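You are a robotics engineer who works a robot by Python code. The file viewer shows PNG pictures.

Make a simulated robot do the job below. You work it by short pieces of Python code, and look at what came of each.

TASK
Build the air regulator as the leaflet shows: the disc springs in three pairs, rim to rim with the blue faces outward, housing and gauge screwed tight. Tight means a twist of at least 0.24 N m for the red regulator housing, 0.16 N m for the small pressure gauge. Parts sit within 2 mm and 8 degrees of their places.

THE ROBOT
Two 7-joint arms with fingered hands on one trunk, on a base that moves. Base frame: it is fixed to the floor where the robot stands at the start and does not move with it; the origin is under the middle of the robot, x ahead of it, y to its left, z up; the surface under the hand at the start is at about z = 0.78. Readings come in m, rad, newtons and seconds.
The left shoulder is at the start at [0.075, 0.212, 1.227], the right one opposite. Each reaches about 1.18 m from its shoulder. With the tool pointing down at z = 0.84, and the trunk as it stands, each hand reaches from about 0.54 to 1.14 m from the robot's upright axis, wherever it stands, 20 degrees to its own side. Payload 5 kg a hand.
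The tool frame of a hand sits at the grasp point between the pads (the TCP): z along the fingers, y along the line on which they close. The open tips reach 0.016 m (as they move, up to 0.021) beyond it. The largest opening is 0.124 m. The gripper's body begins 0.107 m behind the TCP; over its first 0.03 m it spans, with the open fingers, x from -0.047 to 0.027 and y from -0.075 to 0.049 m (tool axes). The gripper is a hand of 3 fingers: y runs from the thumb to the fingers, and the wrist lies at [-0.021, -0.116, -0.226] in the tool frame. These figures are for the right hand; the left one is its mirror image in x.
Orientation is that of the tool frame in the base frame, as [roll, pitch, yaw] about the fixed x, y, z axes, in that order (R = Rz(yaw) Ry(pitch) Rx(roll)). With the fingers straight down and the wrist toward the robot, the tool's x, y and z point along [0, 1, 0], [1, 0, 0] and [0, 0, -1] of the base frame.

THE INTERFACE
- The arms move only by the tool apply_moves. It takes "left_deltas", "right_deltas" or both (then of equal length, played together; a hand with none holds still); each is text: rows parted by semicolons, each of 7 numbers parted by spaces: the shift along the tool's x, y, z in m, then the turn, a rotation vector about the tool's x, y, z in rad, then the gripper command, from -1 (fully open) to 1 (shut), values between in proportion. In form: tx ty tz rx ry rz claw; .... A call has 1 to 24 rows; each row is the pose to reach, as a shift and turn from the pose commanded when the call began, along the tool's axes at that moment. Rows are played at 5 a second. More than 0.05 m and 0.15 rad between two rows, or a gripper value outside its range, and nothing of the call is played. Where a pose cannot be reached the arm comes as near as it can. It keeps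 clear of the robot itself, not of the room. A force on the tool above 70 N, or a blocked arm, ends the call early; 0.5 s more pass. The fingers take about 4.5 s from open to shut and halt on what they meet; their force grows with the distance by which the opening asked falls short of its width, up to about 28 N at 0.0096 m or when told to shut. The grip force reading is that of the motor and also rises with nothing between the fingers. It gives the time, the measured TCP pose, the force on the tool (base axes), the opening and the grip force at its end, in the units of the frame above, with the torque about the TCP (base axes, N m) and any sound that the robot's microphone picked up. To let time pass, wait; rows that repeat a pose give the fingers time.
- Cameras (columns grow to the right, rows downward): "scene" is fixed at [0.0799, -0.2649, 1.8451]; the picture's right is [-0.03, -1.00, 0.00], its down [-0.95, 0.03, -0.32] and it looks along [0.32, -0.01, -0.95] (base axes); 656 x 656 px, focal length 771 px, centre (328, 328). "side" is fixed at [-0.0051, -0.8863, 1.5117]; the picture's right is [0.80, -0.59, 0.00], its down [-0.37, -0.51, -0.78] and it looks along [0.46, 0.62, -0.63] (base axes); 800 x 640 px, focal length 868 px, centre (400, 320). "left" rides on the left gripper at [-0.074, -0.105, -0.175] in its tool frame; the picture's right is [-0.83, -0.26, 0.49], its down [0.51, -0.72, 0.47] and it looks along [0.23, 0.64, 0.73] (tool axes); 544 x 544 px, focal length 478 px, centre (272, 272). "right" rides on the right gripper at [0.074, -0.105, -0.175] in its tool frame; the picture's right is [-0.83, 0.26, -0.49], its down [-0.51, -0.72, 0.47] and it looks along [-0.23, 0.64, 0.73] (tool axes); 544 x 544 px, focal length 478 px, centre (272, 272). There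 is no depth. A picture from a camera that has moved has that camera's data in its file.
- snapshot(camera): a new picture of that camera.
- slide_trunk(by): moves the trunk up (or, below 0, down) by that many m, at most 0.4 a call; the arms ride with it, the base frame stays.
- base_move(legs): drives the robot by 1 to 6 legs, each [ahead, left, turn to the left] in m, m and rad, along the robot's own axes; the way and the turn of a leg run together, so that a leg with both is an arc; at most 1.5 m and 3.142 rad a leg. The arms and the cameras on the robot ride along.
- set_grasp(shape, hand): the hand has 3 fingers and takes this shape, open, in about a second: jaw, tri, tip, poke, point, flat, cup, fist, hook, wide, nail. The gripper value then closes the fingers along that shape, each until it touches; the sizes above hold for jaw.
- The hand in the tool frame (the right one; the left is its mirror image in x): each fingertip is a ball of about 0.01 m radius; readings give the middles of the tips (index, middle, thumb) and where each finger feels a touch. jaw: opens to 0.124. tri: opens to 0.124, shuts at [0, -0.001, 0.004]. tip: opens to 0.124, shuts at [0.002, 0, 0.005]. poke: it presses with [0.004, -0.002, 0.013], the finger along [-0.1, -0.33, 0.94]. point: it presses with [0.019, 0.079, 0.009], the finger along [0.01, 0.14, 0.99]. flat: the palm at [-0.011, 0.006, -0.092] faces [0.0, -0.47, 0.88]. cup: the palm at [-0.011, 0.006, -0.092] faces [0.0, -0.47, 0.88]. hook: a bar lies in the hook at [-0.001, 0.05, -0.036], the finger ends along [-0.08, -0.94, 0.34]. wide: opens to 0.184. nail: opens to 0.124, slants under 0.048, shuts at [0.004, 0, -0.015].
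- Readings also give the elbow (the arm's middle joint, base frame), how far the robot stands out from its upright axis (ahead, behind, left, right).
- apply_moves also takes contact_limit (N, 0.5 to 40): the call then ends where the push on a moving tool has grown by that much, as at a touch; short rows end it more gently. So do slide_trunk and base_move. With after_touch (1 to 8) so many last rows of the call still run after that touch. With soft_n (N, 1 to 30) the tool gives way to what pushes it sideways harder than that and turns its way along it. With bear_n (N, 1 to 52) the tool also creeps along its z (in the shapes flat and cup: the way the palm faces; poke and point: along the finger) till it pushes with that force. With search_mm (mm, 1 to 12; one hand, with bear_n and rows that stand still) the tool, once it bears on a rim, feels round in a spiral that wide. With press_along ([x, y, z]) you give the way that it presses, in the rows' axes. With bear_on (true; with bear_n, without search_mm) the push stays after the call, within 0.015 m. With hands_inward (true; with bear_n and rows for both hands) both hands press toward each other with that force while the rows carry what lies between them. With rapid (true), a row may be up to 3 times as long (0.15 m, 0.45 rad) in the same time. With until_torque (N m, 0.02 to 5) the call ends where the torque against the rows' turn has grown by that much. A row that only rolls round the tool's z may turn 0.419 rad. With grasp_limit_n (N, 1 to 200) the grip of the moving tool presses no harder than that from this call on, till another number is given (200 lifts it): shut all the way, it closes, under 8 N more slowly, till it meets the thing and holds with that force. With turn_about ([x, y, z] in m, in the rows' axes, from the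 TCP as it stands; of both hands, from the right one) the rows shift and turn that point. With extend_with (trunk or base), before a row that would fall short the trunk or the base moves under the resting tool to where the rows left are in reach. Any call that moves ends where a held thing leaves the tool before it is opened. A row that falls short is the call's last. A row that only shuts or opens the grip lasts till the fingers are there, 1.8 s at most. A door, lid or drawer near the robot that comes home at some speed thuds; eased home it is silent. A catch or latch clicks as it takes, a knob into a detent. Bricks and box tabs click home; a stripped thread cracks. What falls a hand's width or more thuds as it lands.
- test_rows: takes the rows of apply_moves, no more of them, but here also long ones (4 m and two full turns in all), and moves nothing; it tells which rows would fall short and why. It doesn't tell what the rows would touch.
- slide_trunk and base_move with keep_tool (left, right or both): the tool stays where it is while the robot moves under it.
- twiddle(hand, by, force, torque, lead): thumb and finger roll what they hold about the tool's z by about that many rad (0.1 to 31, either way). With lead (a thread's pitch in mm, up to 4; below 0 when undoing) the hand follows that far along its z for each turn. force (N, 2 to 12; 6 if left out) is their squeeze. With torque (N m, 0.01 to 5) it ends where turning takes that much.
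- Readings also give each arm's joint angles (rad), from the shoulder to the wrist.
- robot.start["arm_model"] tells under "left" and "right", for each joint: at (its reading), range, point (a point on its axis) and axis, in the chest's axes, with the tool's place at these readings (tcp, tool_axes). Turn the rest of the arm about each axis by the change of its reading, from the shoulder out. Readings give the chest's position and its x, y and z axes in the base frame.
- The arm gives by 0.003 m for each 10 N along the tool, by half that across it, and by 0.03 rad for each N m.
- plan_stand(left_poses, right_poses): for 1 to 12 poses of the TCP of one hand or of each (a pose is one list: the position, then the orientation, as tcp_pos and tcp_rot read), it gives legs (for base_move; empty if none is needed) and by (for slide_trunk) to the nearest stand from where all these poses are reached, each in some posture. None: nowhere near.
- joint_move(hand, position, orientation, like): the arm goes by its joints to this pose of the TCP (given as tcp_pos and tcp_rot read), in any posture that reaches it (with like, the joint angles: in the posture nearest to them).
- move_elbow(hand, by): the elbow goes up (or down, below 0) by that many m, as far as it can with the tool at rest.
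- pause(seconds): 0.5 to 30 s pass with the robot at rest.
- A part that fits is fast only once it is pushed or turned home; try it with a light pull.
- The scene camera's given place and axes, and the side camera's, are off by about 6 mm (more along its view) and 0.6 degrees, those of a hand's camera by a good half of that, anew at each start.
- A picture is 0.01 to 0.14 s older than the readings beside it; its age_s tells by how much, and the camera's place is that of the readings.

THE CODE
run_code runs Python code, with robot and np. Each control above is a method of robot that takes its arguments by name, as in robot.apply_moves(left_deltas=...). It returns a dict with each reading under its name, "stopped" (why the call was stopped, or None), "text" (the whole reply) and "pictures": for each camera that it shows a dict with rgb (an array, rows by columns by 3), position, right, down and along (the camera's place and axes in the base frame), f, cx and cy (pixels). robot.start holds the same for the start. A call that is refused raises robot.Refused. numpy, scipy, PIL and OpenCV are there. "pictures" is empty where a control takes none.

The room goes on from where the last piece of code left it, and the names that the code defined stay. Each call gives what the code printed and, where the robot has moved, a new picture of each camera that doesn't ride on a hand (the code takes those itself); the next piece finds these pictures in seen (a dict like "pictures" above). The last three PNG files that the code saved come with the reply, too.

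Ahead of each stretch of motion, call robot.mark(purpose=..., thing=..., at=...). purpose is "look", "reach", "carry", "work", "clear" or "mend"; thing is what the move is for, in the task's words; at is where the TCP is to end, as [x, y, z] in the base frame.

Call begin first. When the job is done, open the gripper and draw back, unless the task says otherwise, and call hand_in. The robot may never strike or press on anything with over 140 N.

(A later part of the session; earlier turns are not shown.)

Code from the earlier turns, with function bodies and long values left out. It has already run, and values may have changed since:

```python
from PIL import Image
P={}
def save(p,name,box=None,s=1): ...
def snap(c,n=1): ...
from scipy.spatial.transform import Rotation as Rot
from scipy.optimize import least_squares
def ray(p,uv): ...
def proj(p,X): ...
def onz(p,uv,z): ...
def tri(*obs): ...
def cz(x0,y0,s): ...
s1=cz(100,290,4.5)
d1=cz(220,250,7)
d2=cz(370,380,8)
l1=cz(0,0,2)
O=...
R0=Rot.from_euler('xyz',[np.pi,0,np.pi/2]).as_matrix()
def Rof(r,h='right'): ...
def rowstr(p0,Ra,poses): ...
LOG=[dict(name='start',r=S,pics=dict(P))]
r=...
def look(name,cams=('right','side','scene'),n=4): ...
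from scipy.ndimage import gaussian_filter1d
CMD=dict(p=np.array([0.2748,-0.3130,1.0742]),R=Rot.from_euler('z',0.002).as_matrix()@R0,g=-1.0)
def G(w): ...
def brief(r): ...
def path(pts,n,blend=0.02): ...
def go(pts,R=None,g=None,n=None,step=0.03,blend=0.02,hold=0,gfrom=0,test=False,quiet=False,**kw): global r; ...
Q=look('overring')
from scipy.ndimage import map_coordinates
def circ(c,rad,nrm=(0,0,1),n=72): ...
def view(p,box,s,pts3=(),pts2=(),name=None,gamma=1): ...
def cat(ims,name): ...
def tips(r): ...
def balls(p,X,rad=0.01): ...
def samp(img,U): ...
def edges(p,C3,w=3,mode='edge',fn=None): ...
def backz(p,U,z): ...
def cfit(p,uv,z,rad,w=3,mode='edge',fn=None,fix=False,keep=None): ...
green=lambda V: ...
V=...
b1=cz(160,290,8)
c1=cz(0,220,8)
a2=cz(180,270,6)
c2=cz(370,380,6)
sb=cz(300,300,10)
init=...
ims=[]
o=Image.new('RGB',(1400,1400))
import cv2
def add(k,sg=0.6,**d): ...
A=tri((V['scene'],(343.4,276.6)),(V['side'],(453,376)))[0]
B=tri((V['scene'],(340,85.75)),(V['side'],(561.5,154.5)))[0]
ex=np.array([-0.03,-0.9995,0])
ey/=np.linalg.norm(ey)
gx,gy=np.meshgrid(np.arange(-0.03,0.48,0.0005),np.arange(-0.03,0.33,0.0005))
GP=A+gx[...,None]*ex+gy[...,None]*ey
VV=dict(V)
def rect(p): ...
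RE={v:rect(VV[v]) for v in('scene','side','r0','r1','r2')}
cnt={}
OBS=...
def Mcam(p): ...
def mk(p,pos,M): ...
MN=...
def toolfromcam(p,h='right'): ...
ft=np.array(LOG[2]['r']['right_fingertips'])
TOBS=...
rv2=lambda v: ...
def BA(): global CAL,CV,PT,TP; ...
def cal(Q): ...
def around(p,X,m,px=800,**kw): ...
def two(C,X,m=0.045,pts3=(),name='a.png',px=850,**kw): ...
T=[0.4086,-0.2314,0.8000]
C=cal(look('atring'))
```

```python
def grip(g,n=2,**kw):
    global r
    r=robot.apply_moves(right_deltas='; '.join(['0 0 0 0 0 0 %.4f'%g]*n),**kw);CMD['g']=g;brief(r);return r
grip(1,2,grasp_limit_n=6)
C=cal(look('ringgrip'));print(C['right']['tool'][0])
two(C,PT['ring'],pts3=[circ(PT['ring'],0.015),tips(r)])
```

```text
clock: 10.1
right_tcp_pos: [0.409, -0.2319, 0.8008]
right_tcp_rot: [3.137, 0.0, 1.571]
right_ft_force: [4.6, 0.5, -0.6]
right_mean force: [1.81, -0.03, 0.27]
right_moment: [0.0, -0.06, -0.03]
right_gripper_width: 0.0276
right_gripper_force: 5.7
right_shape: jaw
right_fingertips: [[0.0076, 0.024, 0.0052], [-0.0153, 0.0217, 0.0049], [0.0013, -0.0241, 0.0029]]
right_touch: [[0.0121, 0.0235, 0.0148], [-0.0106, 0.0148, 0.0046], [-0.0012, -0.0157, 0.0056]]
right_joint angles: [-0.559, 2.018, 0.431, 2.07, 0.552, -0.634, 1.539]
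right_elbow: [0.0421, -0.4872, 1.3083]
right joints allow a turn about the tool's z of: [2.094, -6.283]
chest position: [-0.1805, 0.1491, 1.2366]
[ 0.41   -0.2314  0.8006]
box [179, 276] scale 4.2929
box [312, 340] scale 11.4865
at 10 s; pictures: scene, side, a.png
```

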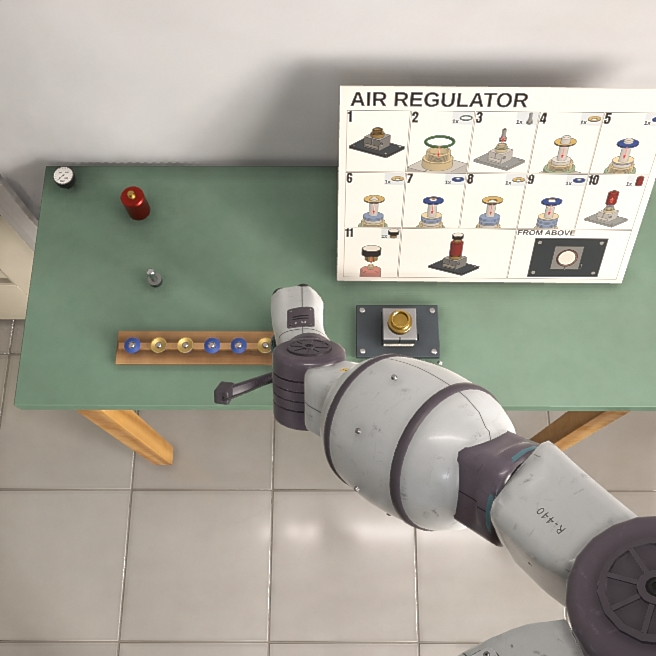

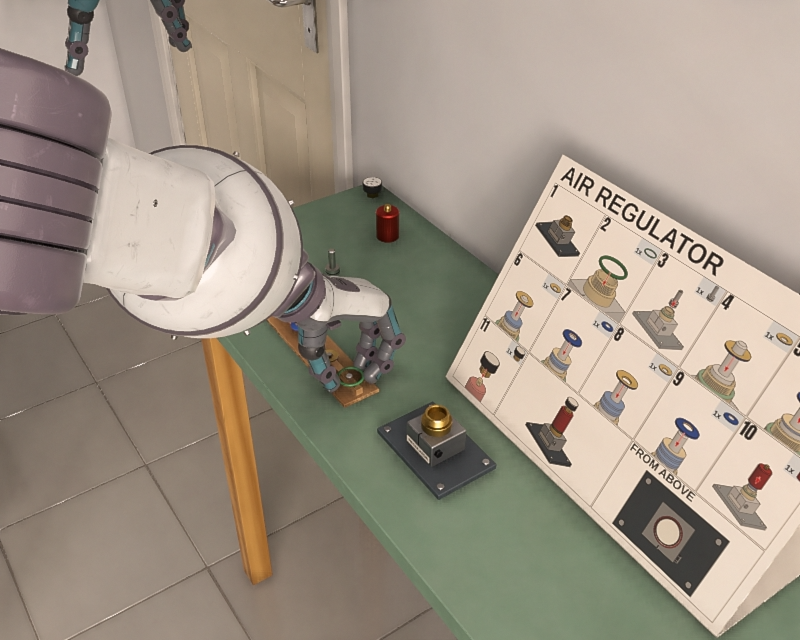

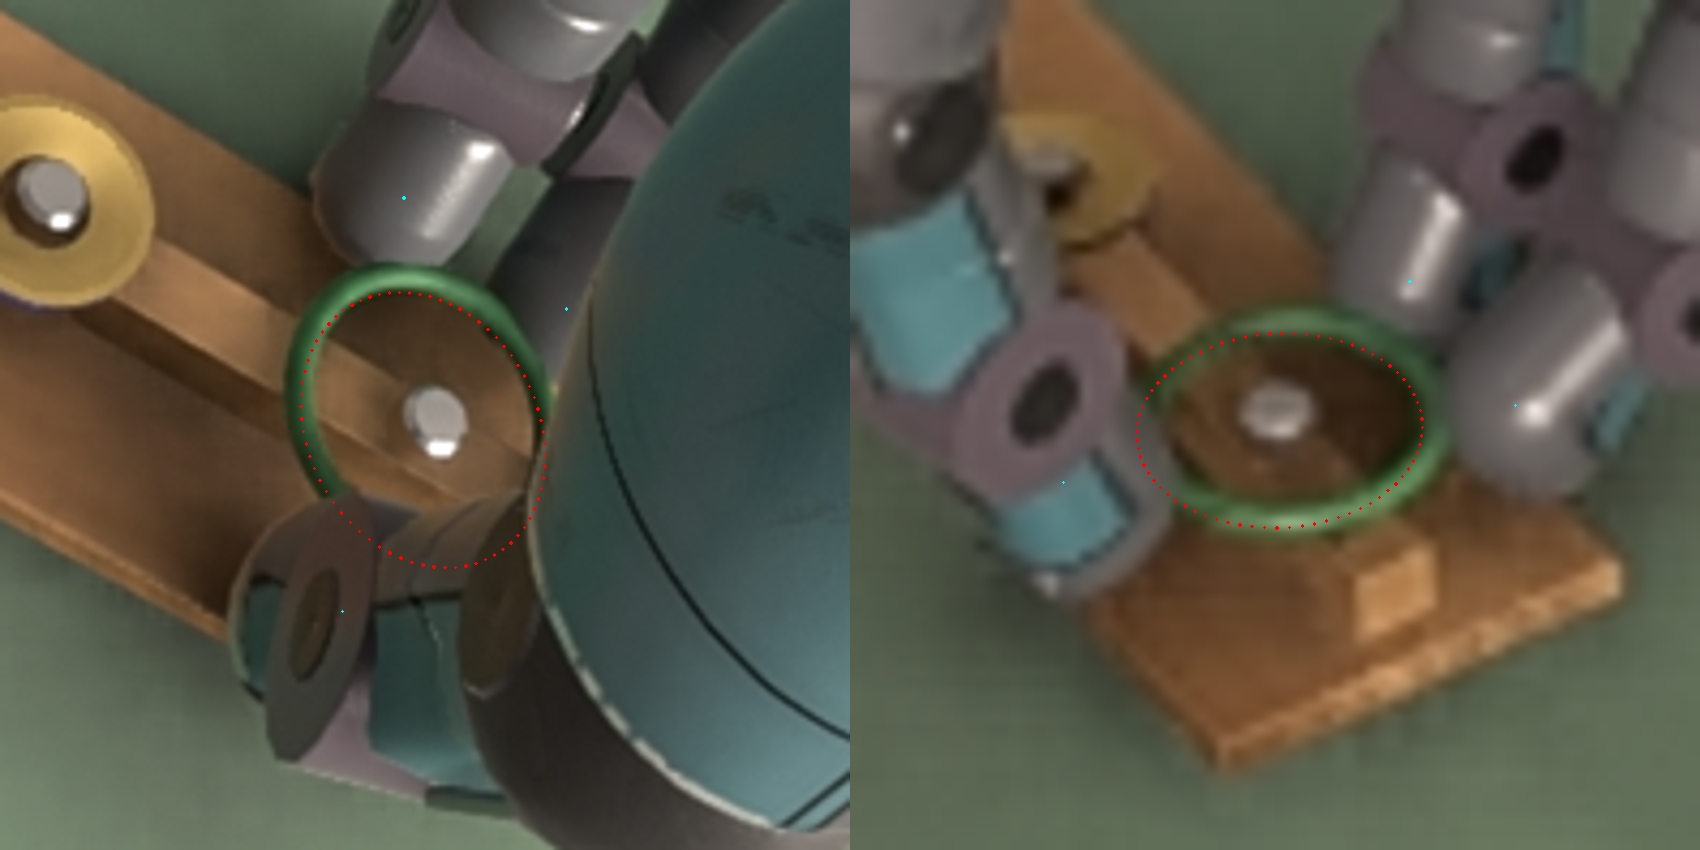

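```python
robot.mark(purpose='carry',thing='green O-ring',at=[0.428,-0.375,0.85])
p0=CMD['p'].copy()
zs=[0.0007,0.0014,0.002,0.003,0.005,0.009,0.015,0.022,0.028]
r=robot.apply_moves(right_deltas=rowstr(p0,CMD['R'],[(p0+[0,0,z],CMD['R'],1) for z in zs]));CMD['p']=p0+[0,0,zs[-1]];brief(r)
C=cal(look('ringlift'));print(C['right']['tool'][0])
X=PT['ring']+[0,0,zs[-1]]
two(C,X,pts3=[circ(X,0.015),tips(r)])
```

```text
clock: 11.3
right_tcp_pos: [0.4083, -0.2316, 0.8048]
right_tcp_rot: [3.139, 0.0, 1.573]
right_ft_force: [-0.4, 0.3, 0.4]
right_moment: [0.0, 0.03, 0.02]
right_gripper_width: 0.0209
right_gripper_force: 0.0
right_shape: jaw
right_fingertips: [[0.0079, 0.0167, 0.0055], [-0.0159, 0.0191, 0.0047], [-0.0002, -0.0215, 0.0029]]
right_joint angles: [-0.545, 2.016, 0.422, 2.073, 0.564, -0.632, 1.527]
right_elbow: [0.0417, -0.4881, 1.3075]
right joints allow a turn about the tool's z of: [2.094, -6.283]
chest position: [-0.181, 0.1492, 1.2367]
stopped in row 5 (right hand): the held thing left the tool; the commanded pose is now the measured one
[ 0.4085 -0.2315  0.8052]
box [200, 248] scale 3.972
box [311, 322] scale 11.1842
at 12 s; pictures: scene, side, a.png
```

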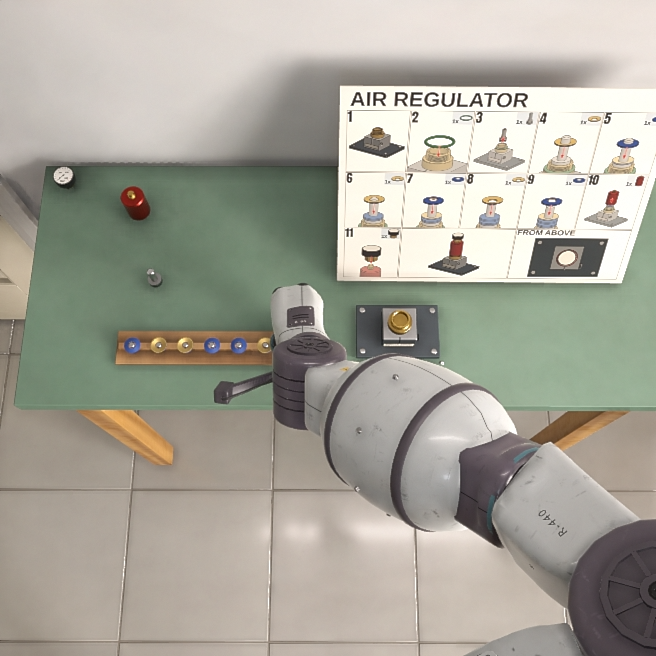

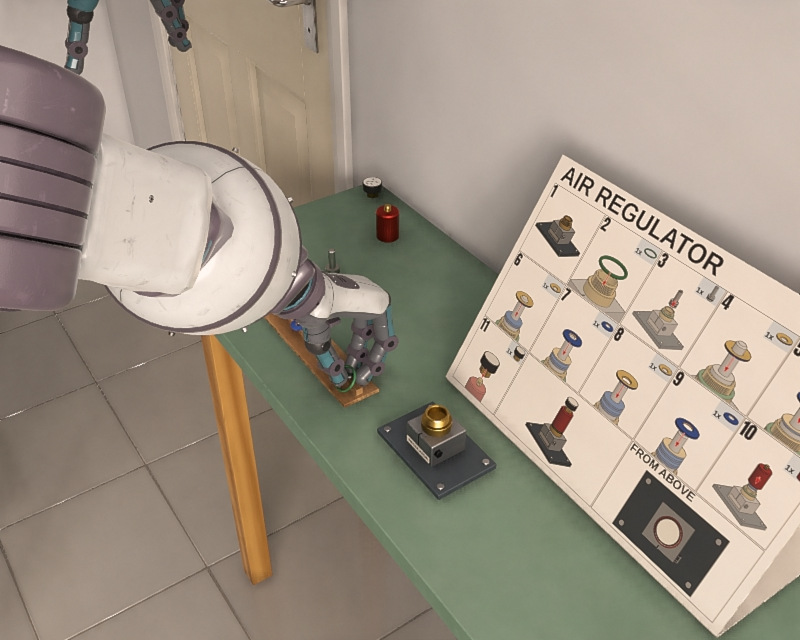

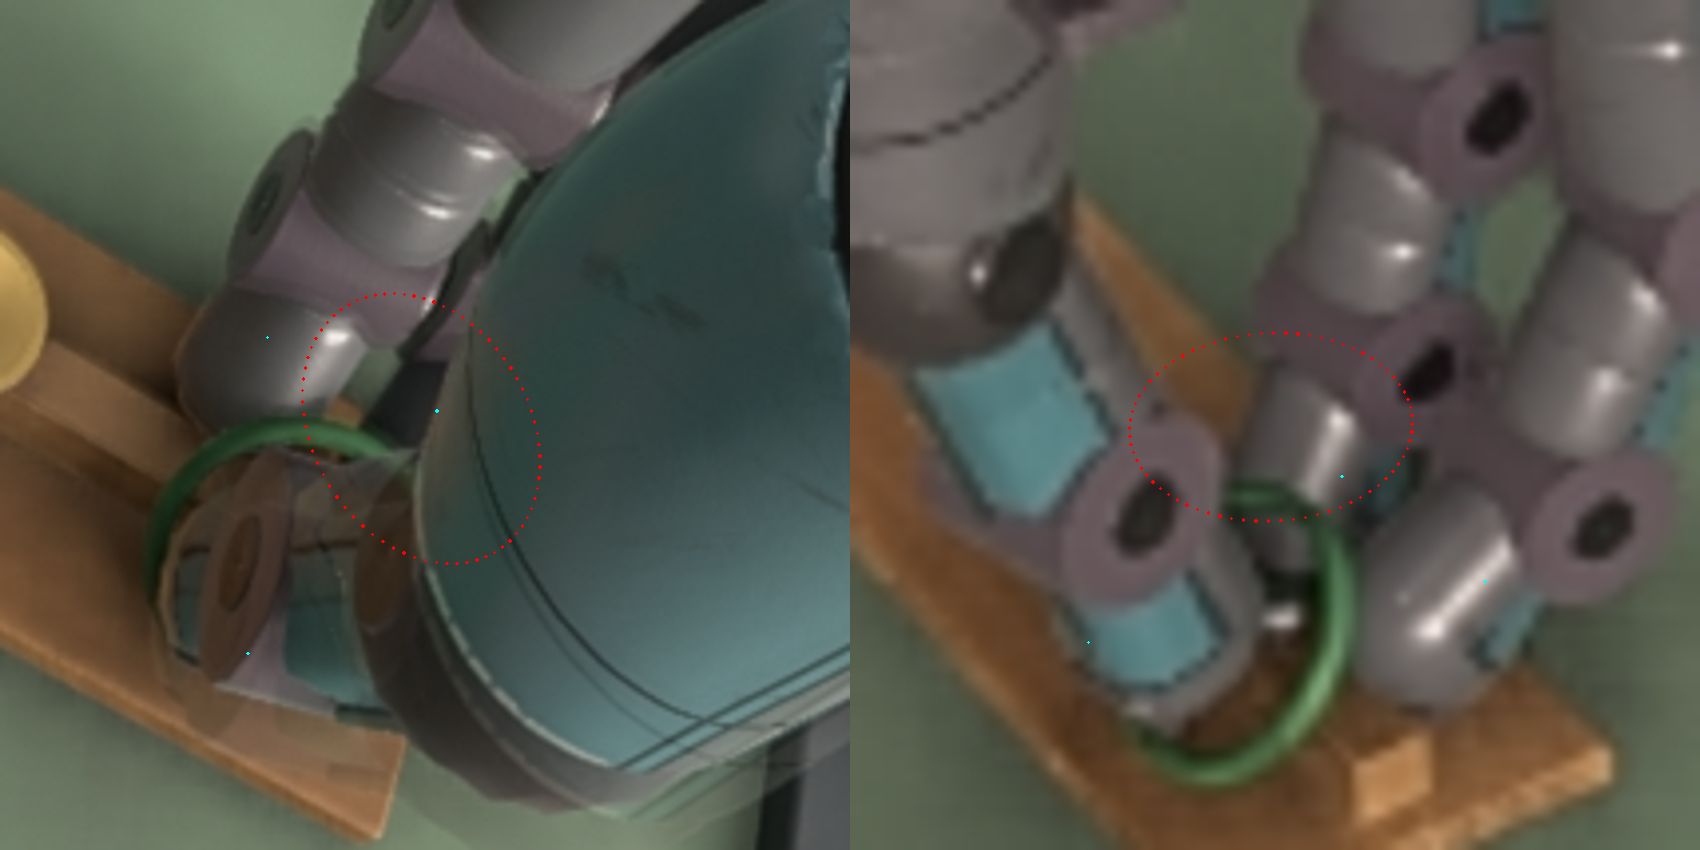

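```python
r=robot.pause(seconds=0.5);brief(r)
CMD['p']=np.array([0.4084,-0.2315,0.805])
C=cal(look('ringslip'));print(C['right']['tool'][0])
two(C,PT['ring'],pts3=[circ(PT['ring'],0.015),tips(r)],gamma=0.7)
```

```text
clock: 12.6
right_tcp_pos: [0.4091, -0.2309, 0.8067]
right_tcp_rot: [3.137, 0.0, 1.573]
right_ft_force: [1.2, 0.3, 3.2]
right_mean force: [0.01, 0.1, 2.63]
right_moment: [0.02, -0.03, 0.02]
right_gripper_width: 0.0013
right_gripper_force: 4.9
right_shape: jaw
right_fingertips: [[0.0085, 0.0059, 0.0039], [-0.0165, 0.0075, 0.0033], [0.0003, -0.0099, 0.0026]]
right_touch: [[0.0083, 0.0038, 0.011], [-0.0185, 0.0038, 0.0132], [-0.0006, -0.0025, 0.0078]]
right_joint angles: [-0.541, 2.016, 0.422, 2.075, 0.565, -0.634, 1.525]
right_elbow: [0.0415, -0.4895, 1.3129]
chest position: [-0.1814, 0.1495, 1.2367]
[ 0.4086 -0.2321  0.8072]
box [175, 280] scale 4.4271
box [312, 340] scale 11.4865
at 13 s; pictures: scene, side, a.png
```

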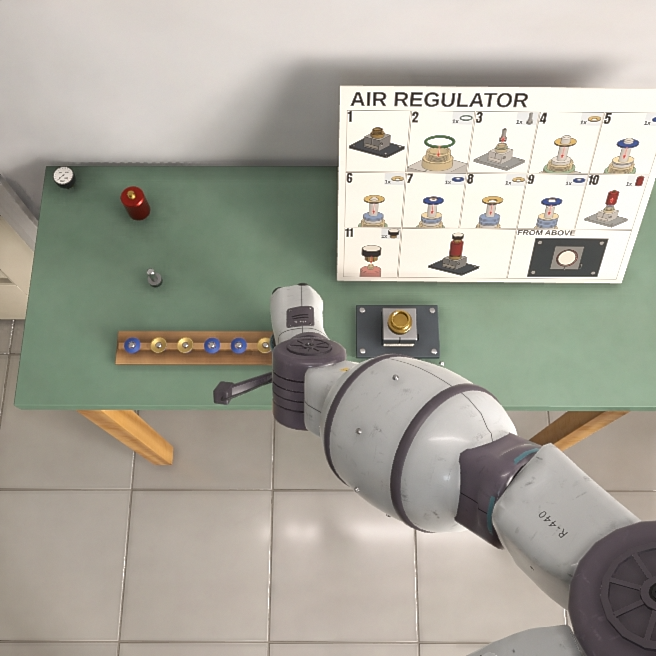

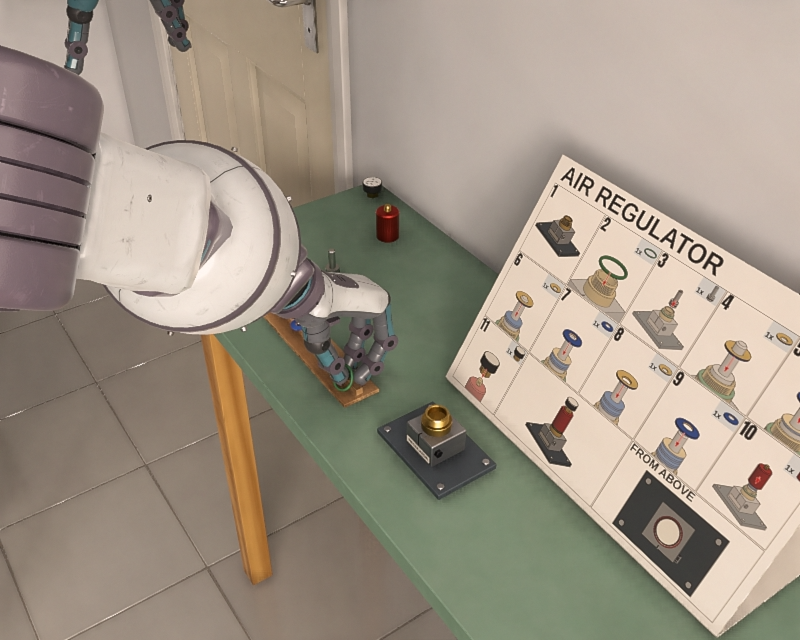

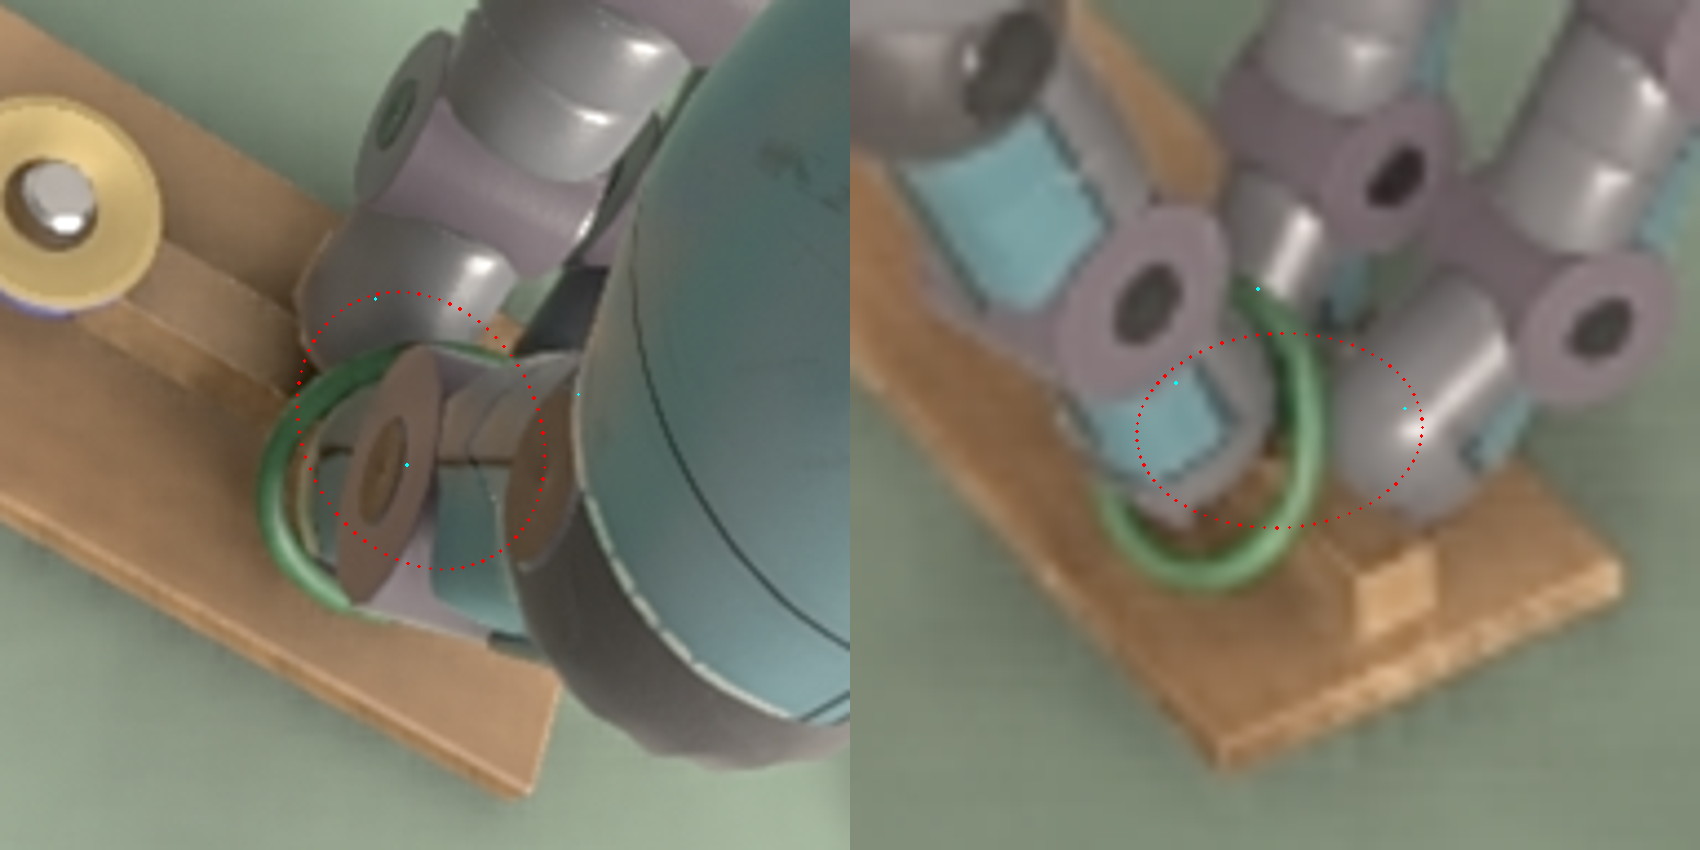

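```python
def nvec(a,b): n=np.array([np.tan(a),np.tan(b),1.]);return n/np.linalg.norm(n)
def fit3(obs,c0,rad,ab=(0,0),prior=1.0):
    # obs: list of (cam, uv points); circle of known radius
    def f(q):
        C3=circ(q[:3],rad,nvec(*q[3:]),180);o=[]
        for p,E in obs:
            U=proj(p,C3);k=((E[:,None]-U[None])**2).sum(-1).argmin(1);T_=U[(k+1)%180]-U[k-1];T_/=np.linalg.norm(T_,axis=1)[:,None]
            d=E-U[k];o.append(d[:,0]*T_[:,1]-d[:,1]*T_[:,0])
        o.append((q[3:]-np.array(ab))/prior*0.3)
        return np.concatenate(o)
    s=least_squares(f,[*c0,*ab],loss='cauchy',f_scale=0.5,x_scale=[1e-3]*3+[0.05]*2,diff_step=None)
    return s.x[:3],s.x[3:],np.median(np.abs(s.fun))
ra=cz(175,280,4.4271);sa=cz(312-850/11.4865,340,11.4865)
c,ab,e=fit3([(C['right'],np.array([ra(380,360),ra(315,398),ra(280,450),ra(273,510),ra(295,565),ra(335,597)])),(C['side'],np.array([sa(1245,290),sa(1290,340),sa(1310,420),sa(1298,500),sa(1255,560),sa(1200,578),sa(1145,560),sa(1108,505)]))],PT['ring'],0.015,(-0.7,0))
print(c,np.degrees(ab),e,c-PT['ring']);X=circ(c,0.015,nvec(*ab));print(X[X[:,2].argmin()],X[X[:,2].argmax()])
two(C,PT['ring'],pts3=[X],gamma=0.7)
```

```text
[ 0.4003 -0.2346  0.7992] [-52.151   -1.2648] 0.12534162520699396 [-0.0088  0.0002  0.004 ]
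[ 0.3911 -0.2346  0.7874] [ 0.4095 -0.2346  0.811 ]
box [175, 280] scale 4.4271
box [312, 340] scale 11.4865
at 13 s; pictures: a.png
```

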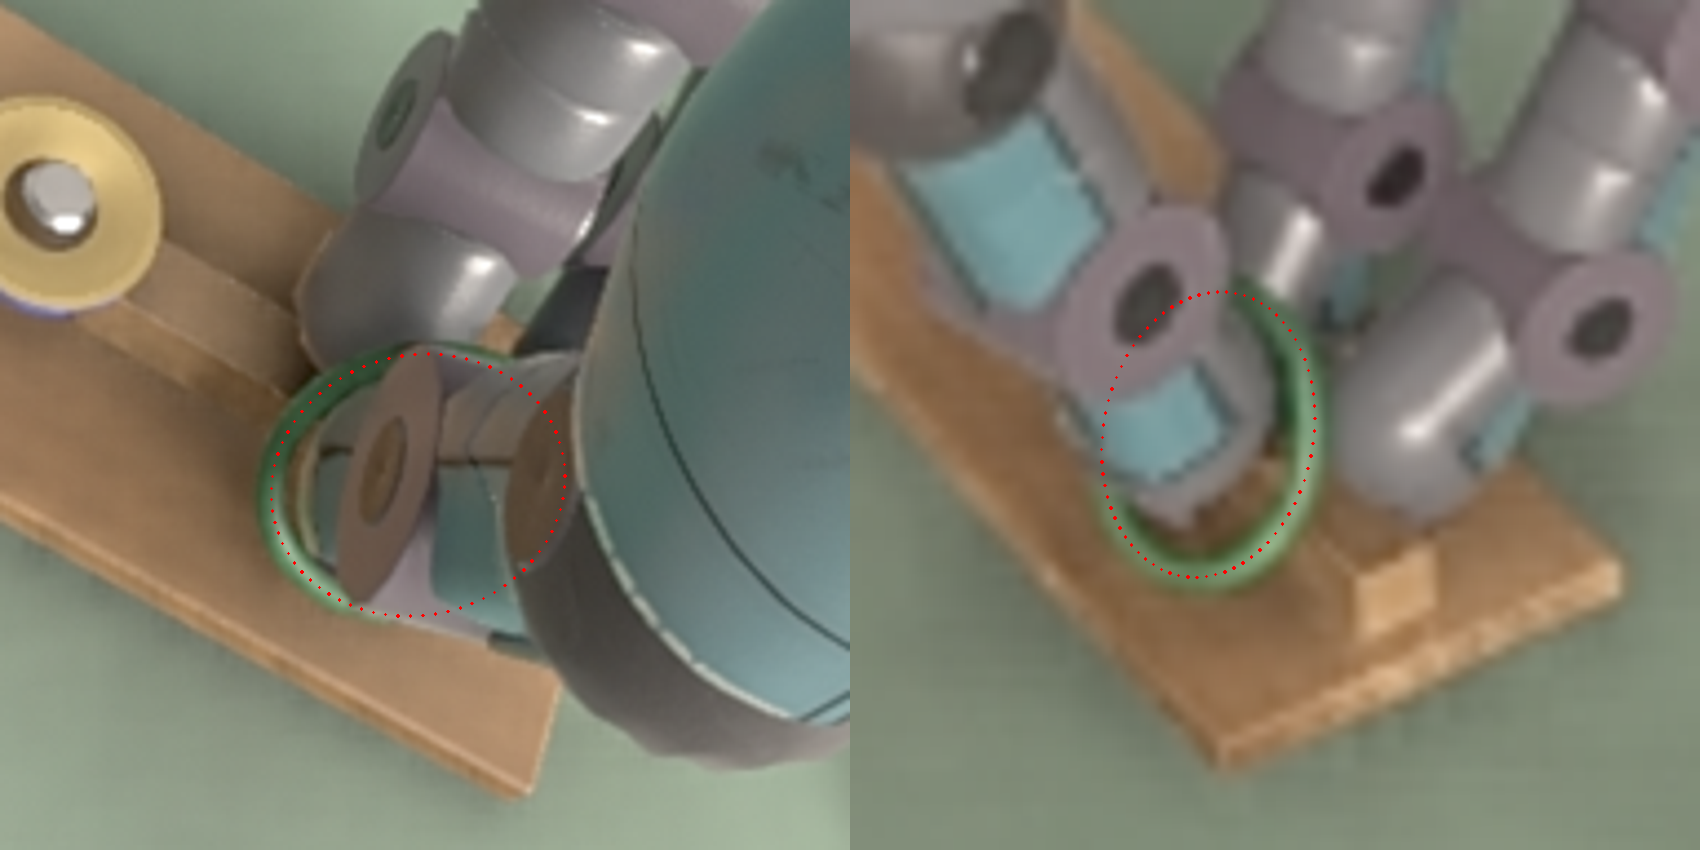

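```python
T=[0.4086,-0.2315,0.8085]
robot.mark(purpose='mend',thing='green O-ring',at=T)
go([T],g=G(0.046),n=3,hold=5)
C=cal(look('ringopen'));print(C['right']['tool'][0])
two(C,PT['ring'],pts3=[circ(PT['ring'],0.015),tips(r)],gamma=0.7)
```

```text
clock: 15.7
right_tcp_pos: [0.4089, -0.2327, 0.8073]
right_tcp_rot: [3.139, 0.0, 1.573]
right_ft_force: [0.2, 0.1, -0.1]
right_mean force: [-0.03, -0.12, -0.26]
right_moment: [0.01, 0.0, -0.01]
right_gripper_width: 0.0451
right_gripper_force: 0.0
right_shape: jaw
right_fingertips: [[0.0094, 0.0323, 0.0052], [-0.0153, 0.0326, 0.0044], [-0.0006, -0.0329, 0.0035]]
right_joint angles: [-0.532, 2.016, 0.417, 2.075, 0.572, -0.632, 1.52]
right_elbow: [0.0416, -0.487, 1.3123]
right joints allow a turn about the tool's z of: [2.094, -6.283]
chest position: [-0.181, 0.1492, 1.2367]
cmd [ 0.4086 -0.2315  0.8085] meas-cmd [ 0.0003 -0.0012 -0.0012]
[ 0.4081 -0.2326  0.8075]
box [174, 279] scale 4.4271
box [312, 340] scale 11.4865
at 16 s; pictures: scene, side, a.png
```

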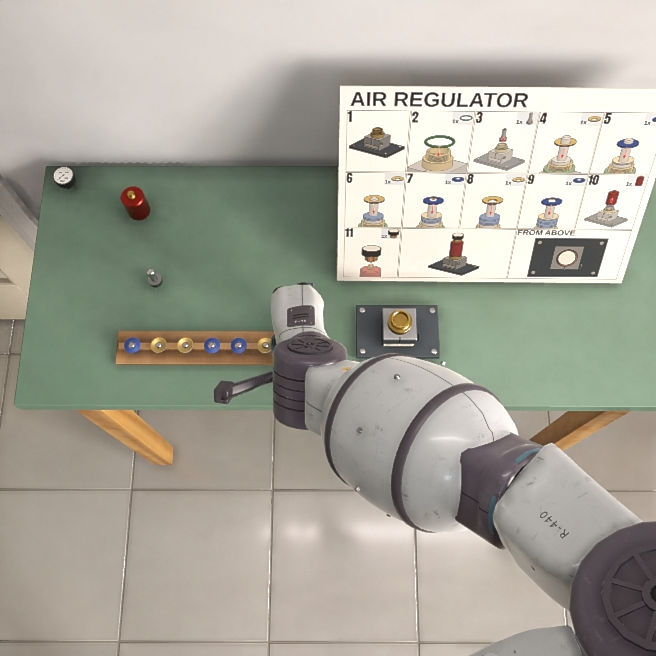

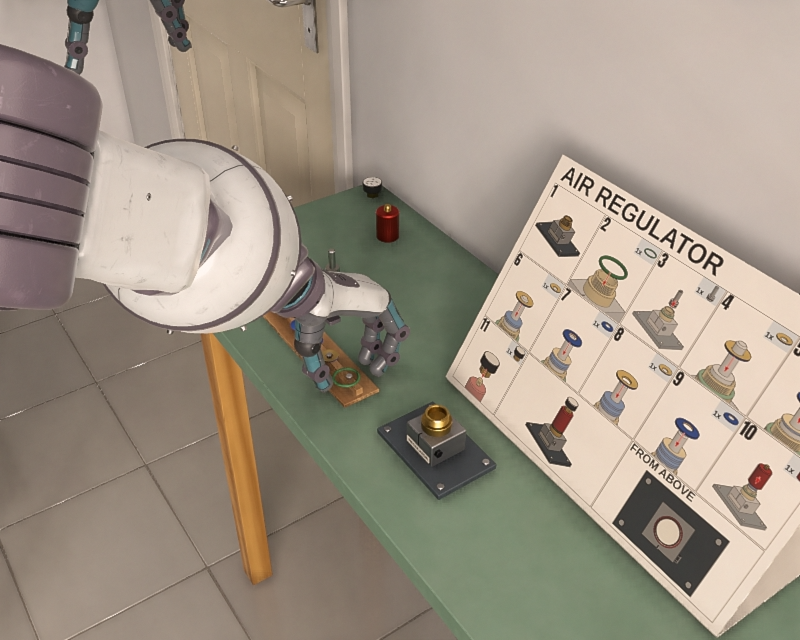

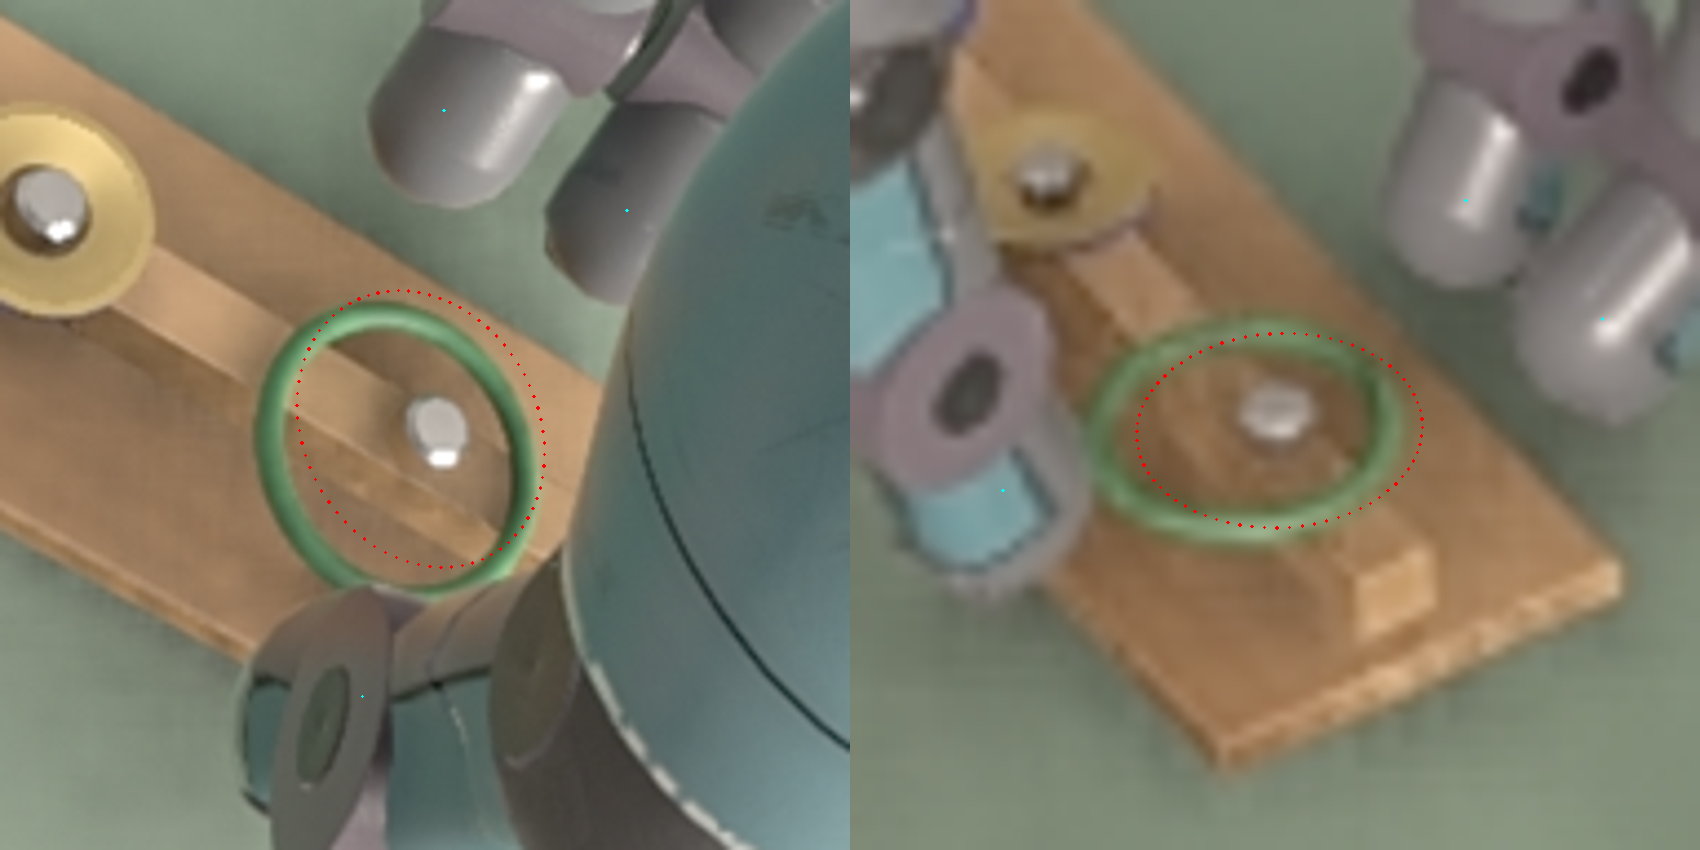

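```python
def ringfit(C,c0,rad=0.015,ab=(0,0),w=3,**kw):
    kw=kw or dict(mode='ridge',fn=green);c=np.array(c0);ab=np.array(ab,float)
    for ww in(w,2,1.5):
        obs=[]
        for k in('right','side'):
            E,s,ok=edges(C[k],circ(c,rad,nvec(*ab)),ww*(2 if k=='right' else 1),**kw);ok&=s>0.4*np.percentile(s,75);obs.append((C[k],E[ok]))
        c,ab,e=fit3(obs,c,rad,ab)
    return c,ab,e
c,ab,e=ringfit(C,PT['ring']+[-0.003,0.0015,0]);print(c,np.degrees(ab),e);RING=c
T=[RING[0],RING[1]-0.004,0.83]
robot.mark(purpose='mend',thing='green O-ring',at=T)
go([T],quiet=True)
r=robot.set_grasp(shape='nail',hand='right');brief(r)
grip(G(0.043),2)
C=cal(look('nail'));print(C['right']['tool'][0])
two(C,tips(r)[[0,2]].mean(0),m=0.06,pts3=[circ(RING,0.015),tips(r)],gamma=0.7)
```

```text
[ 0.4051 -0.2328  0.7956] [0.0292 1.0242] 0.3039771744891472
cmd [ 0.4051 -0.2368  0.83  ] meas-cmd [-0.0013  0.0004  0.0004]
clock: 17.6
right_tcp_pos: [0.4038, -0.2364, 0.8305]
right_tcp_rot: [3.139, 0.0, 1.573]
right_ft_force: [0.5, -0.2, 0.0]
right_moment: [0.0, 0.0, -0.02]
right_gripper_width: 0.1192
right_gripper_force: 0.0
right_shape: nail
right_fingertips: [[0.0014, 0.0688, 0.0039], [-0.0132, -0.0043, -0.0552], [-0.0002, -0.0723, 0.0027]]
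right_joint angles: [-0.449, 1.995, 0.374, 2.1, 0.634, -0.635, 1.461]
right_elbow: [0.0271, -0.4953, 1.3232]
chest position: [-0.181, 0.1492, 1.2367]
clock: 19.5
right_tcp_pos: [0.4039, -0.2365, 0.8304]
right_tcp_rot: [3.139, 0.0, 1.573]
right_ft_force: [0.2, 0.6, -0.3]
right_mean force: [0.09, 0.11, 0.3]
right_moment: [0.0, 0.01, 0.06]
right_gripper_width: 0.0493
right_gripper_force: 6.3
right_shape: nail
right_fingertips: [[0.0025, 0.0331, -0.0142], [-0.0127, -0.0048, -0.0571], [0.0029, -0.0355, -0.015]]
right_joint angles: [-0.449, 1.995, 0.374, 2.1, 0.634, -0.635, 1.461]
right_elbow: [0.0271, -0.4953, 1.3232]
right joints allow a turn about the tool's z of: [2.094, -6.283]
chest position: [-0.181, 0.1492, 1.2367]
[ 0.405  -0.2377  0.8299]
box [145, 212] scale 2.972
box [292, 297] scale 8.3333
at 20 s; pictures: scene, side, a.png
```

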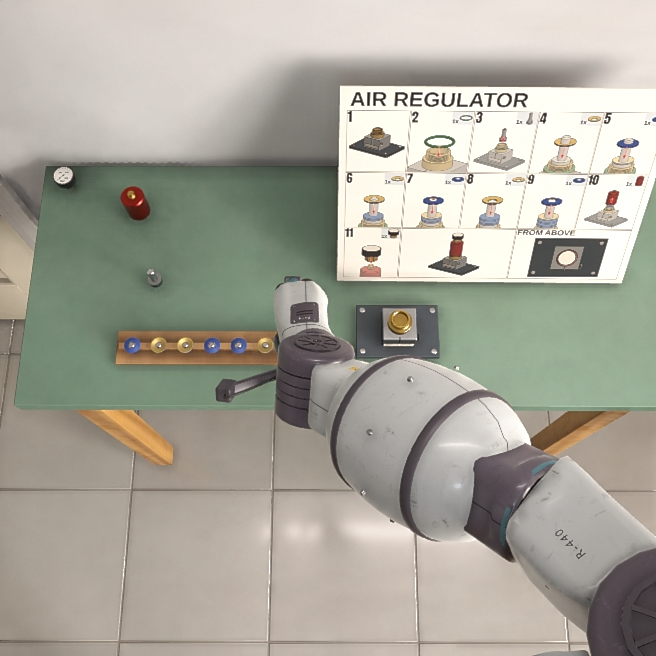

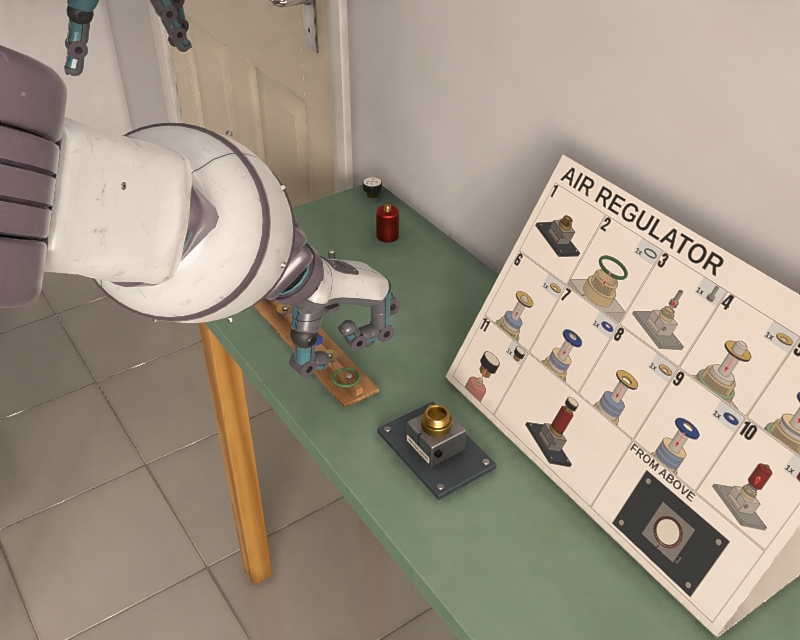

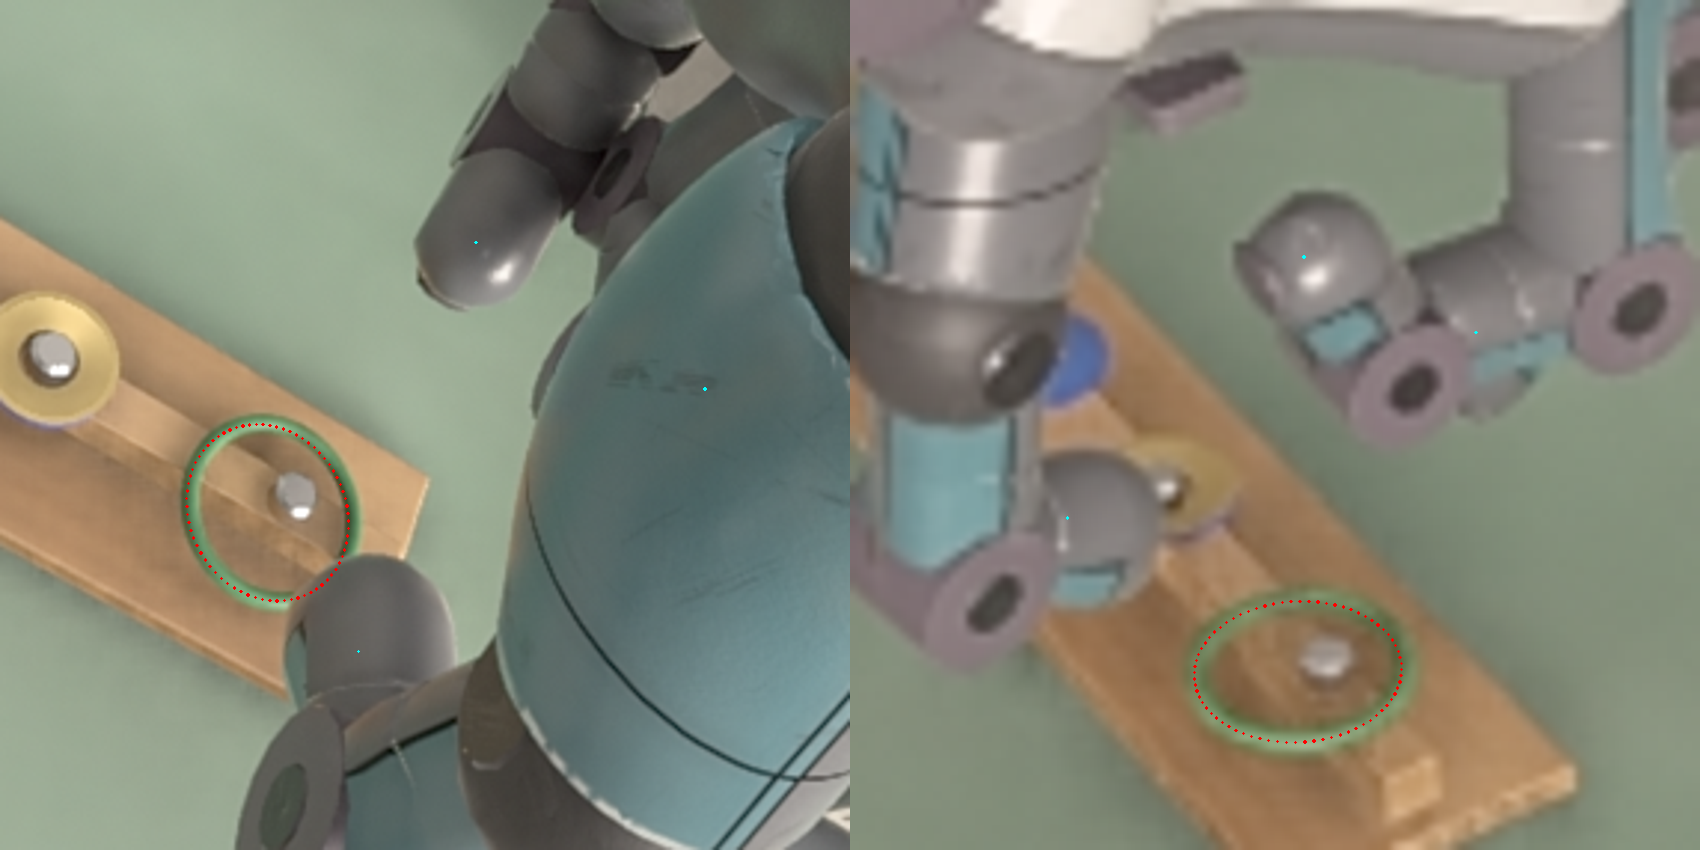

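```python
C=cal(look('nail2',n=8))
tp=tips(r)
cat([around(C['right'],tp[0],0.02,600,gamma=0.6),around(C['right'],tp[2],0.02,600,gamma=0.6),around(C['side'],tp[1],0.02,600,gamma=0.6)],'a.png')
cat([around(C['side'],tp[2],0.025,600,gamma=0.6),view(LOG[1]['pics']['side'],(300,180,380,260),7.5,gamma=0.6),view(LOG[1]['pics']['side'],(150,230,230,310),7.5,gamma=0.6)],'b.png')
cat([view(P['side'],(600,170,680,250),7.5,gamma=0.6),view(P['side'],(485,220,565,300),7.5,gamma=0.6),view(C['side'],(50,0,200,80),5,gamma=0.6)],'c.png')
```

```text
box [262, 251] scale 6.9767
box [212, 377] scale 5.5556
box [328, 310] scale 16.6667
box [296, 337] scale 13.6364
at 20 s; pictures: a.png, b.png, c.png
```

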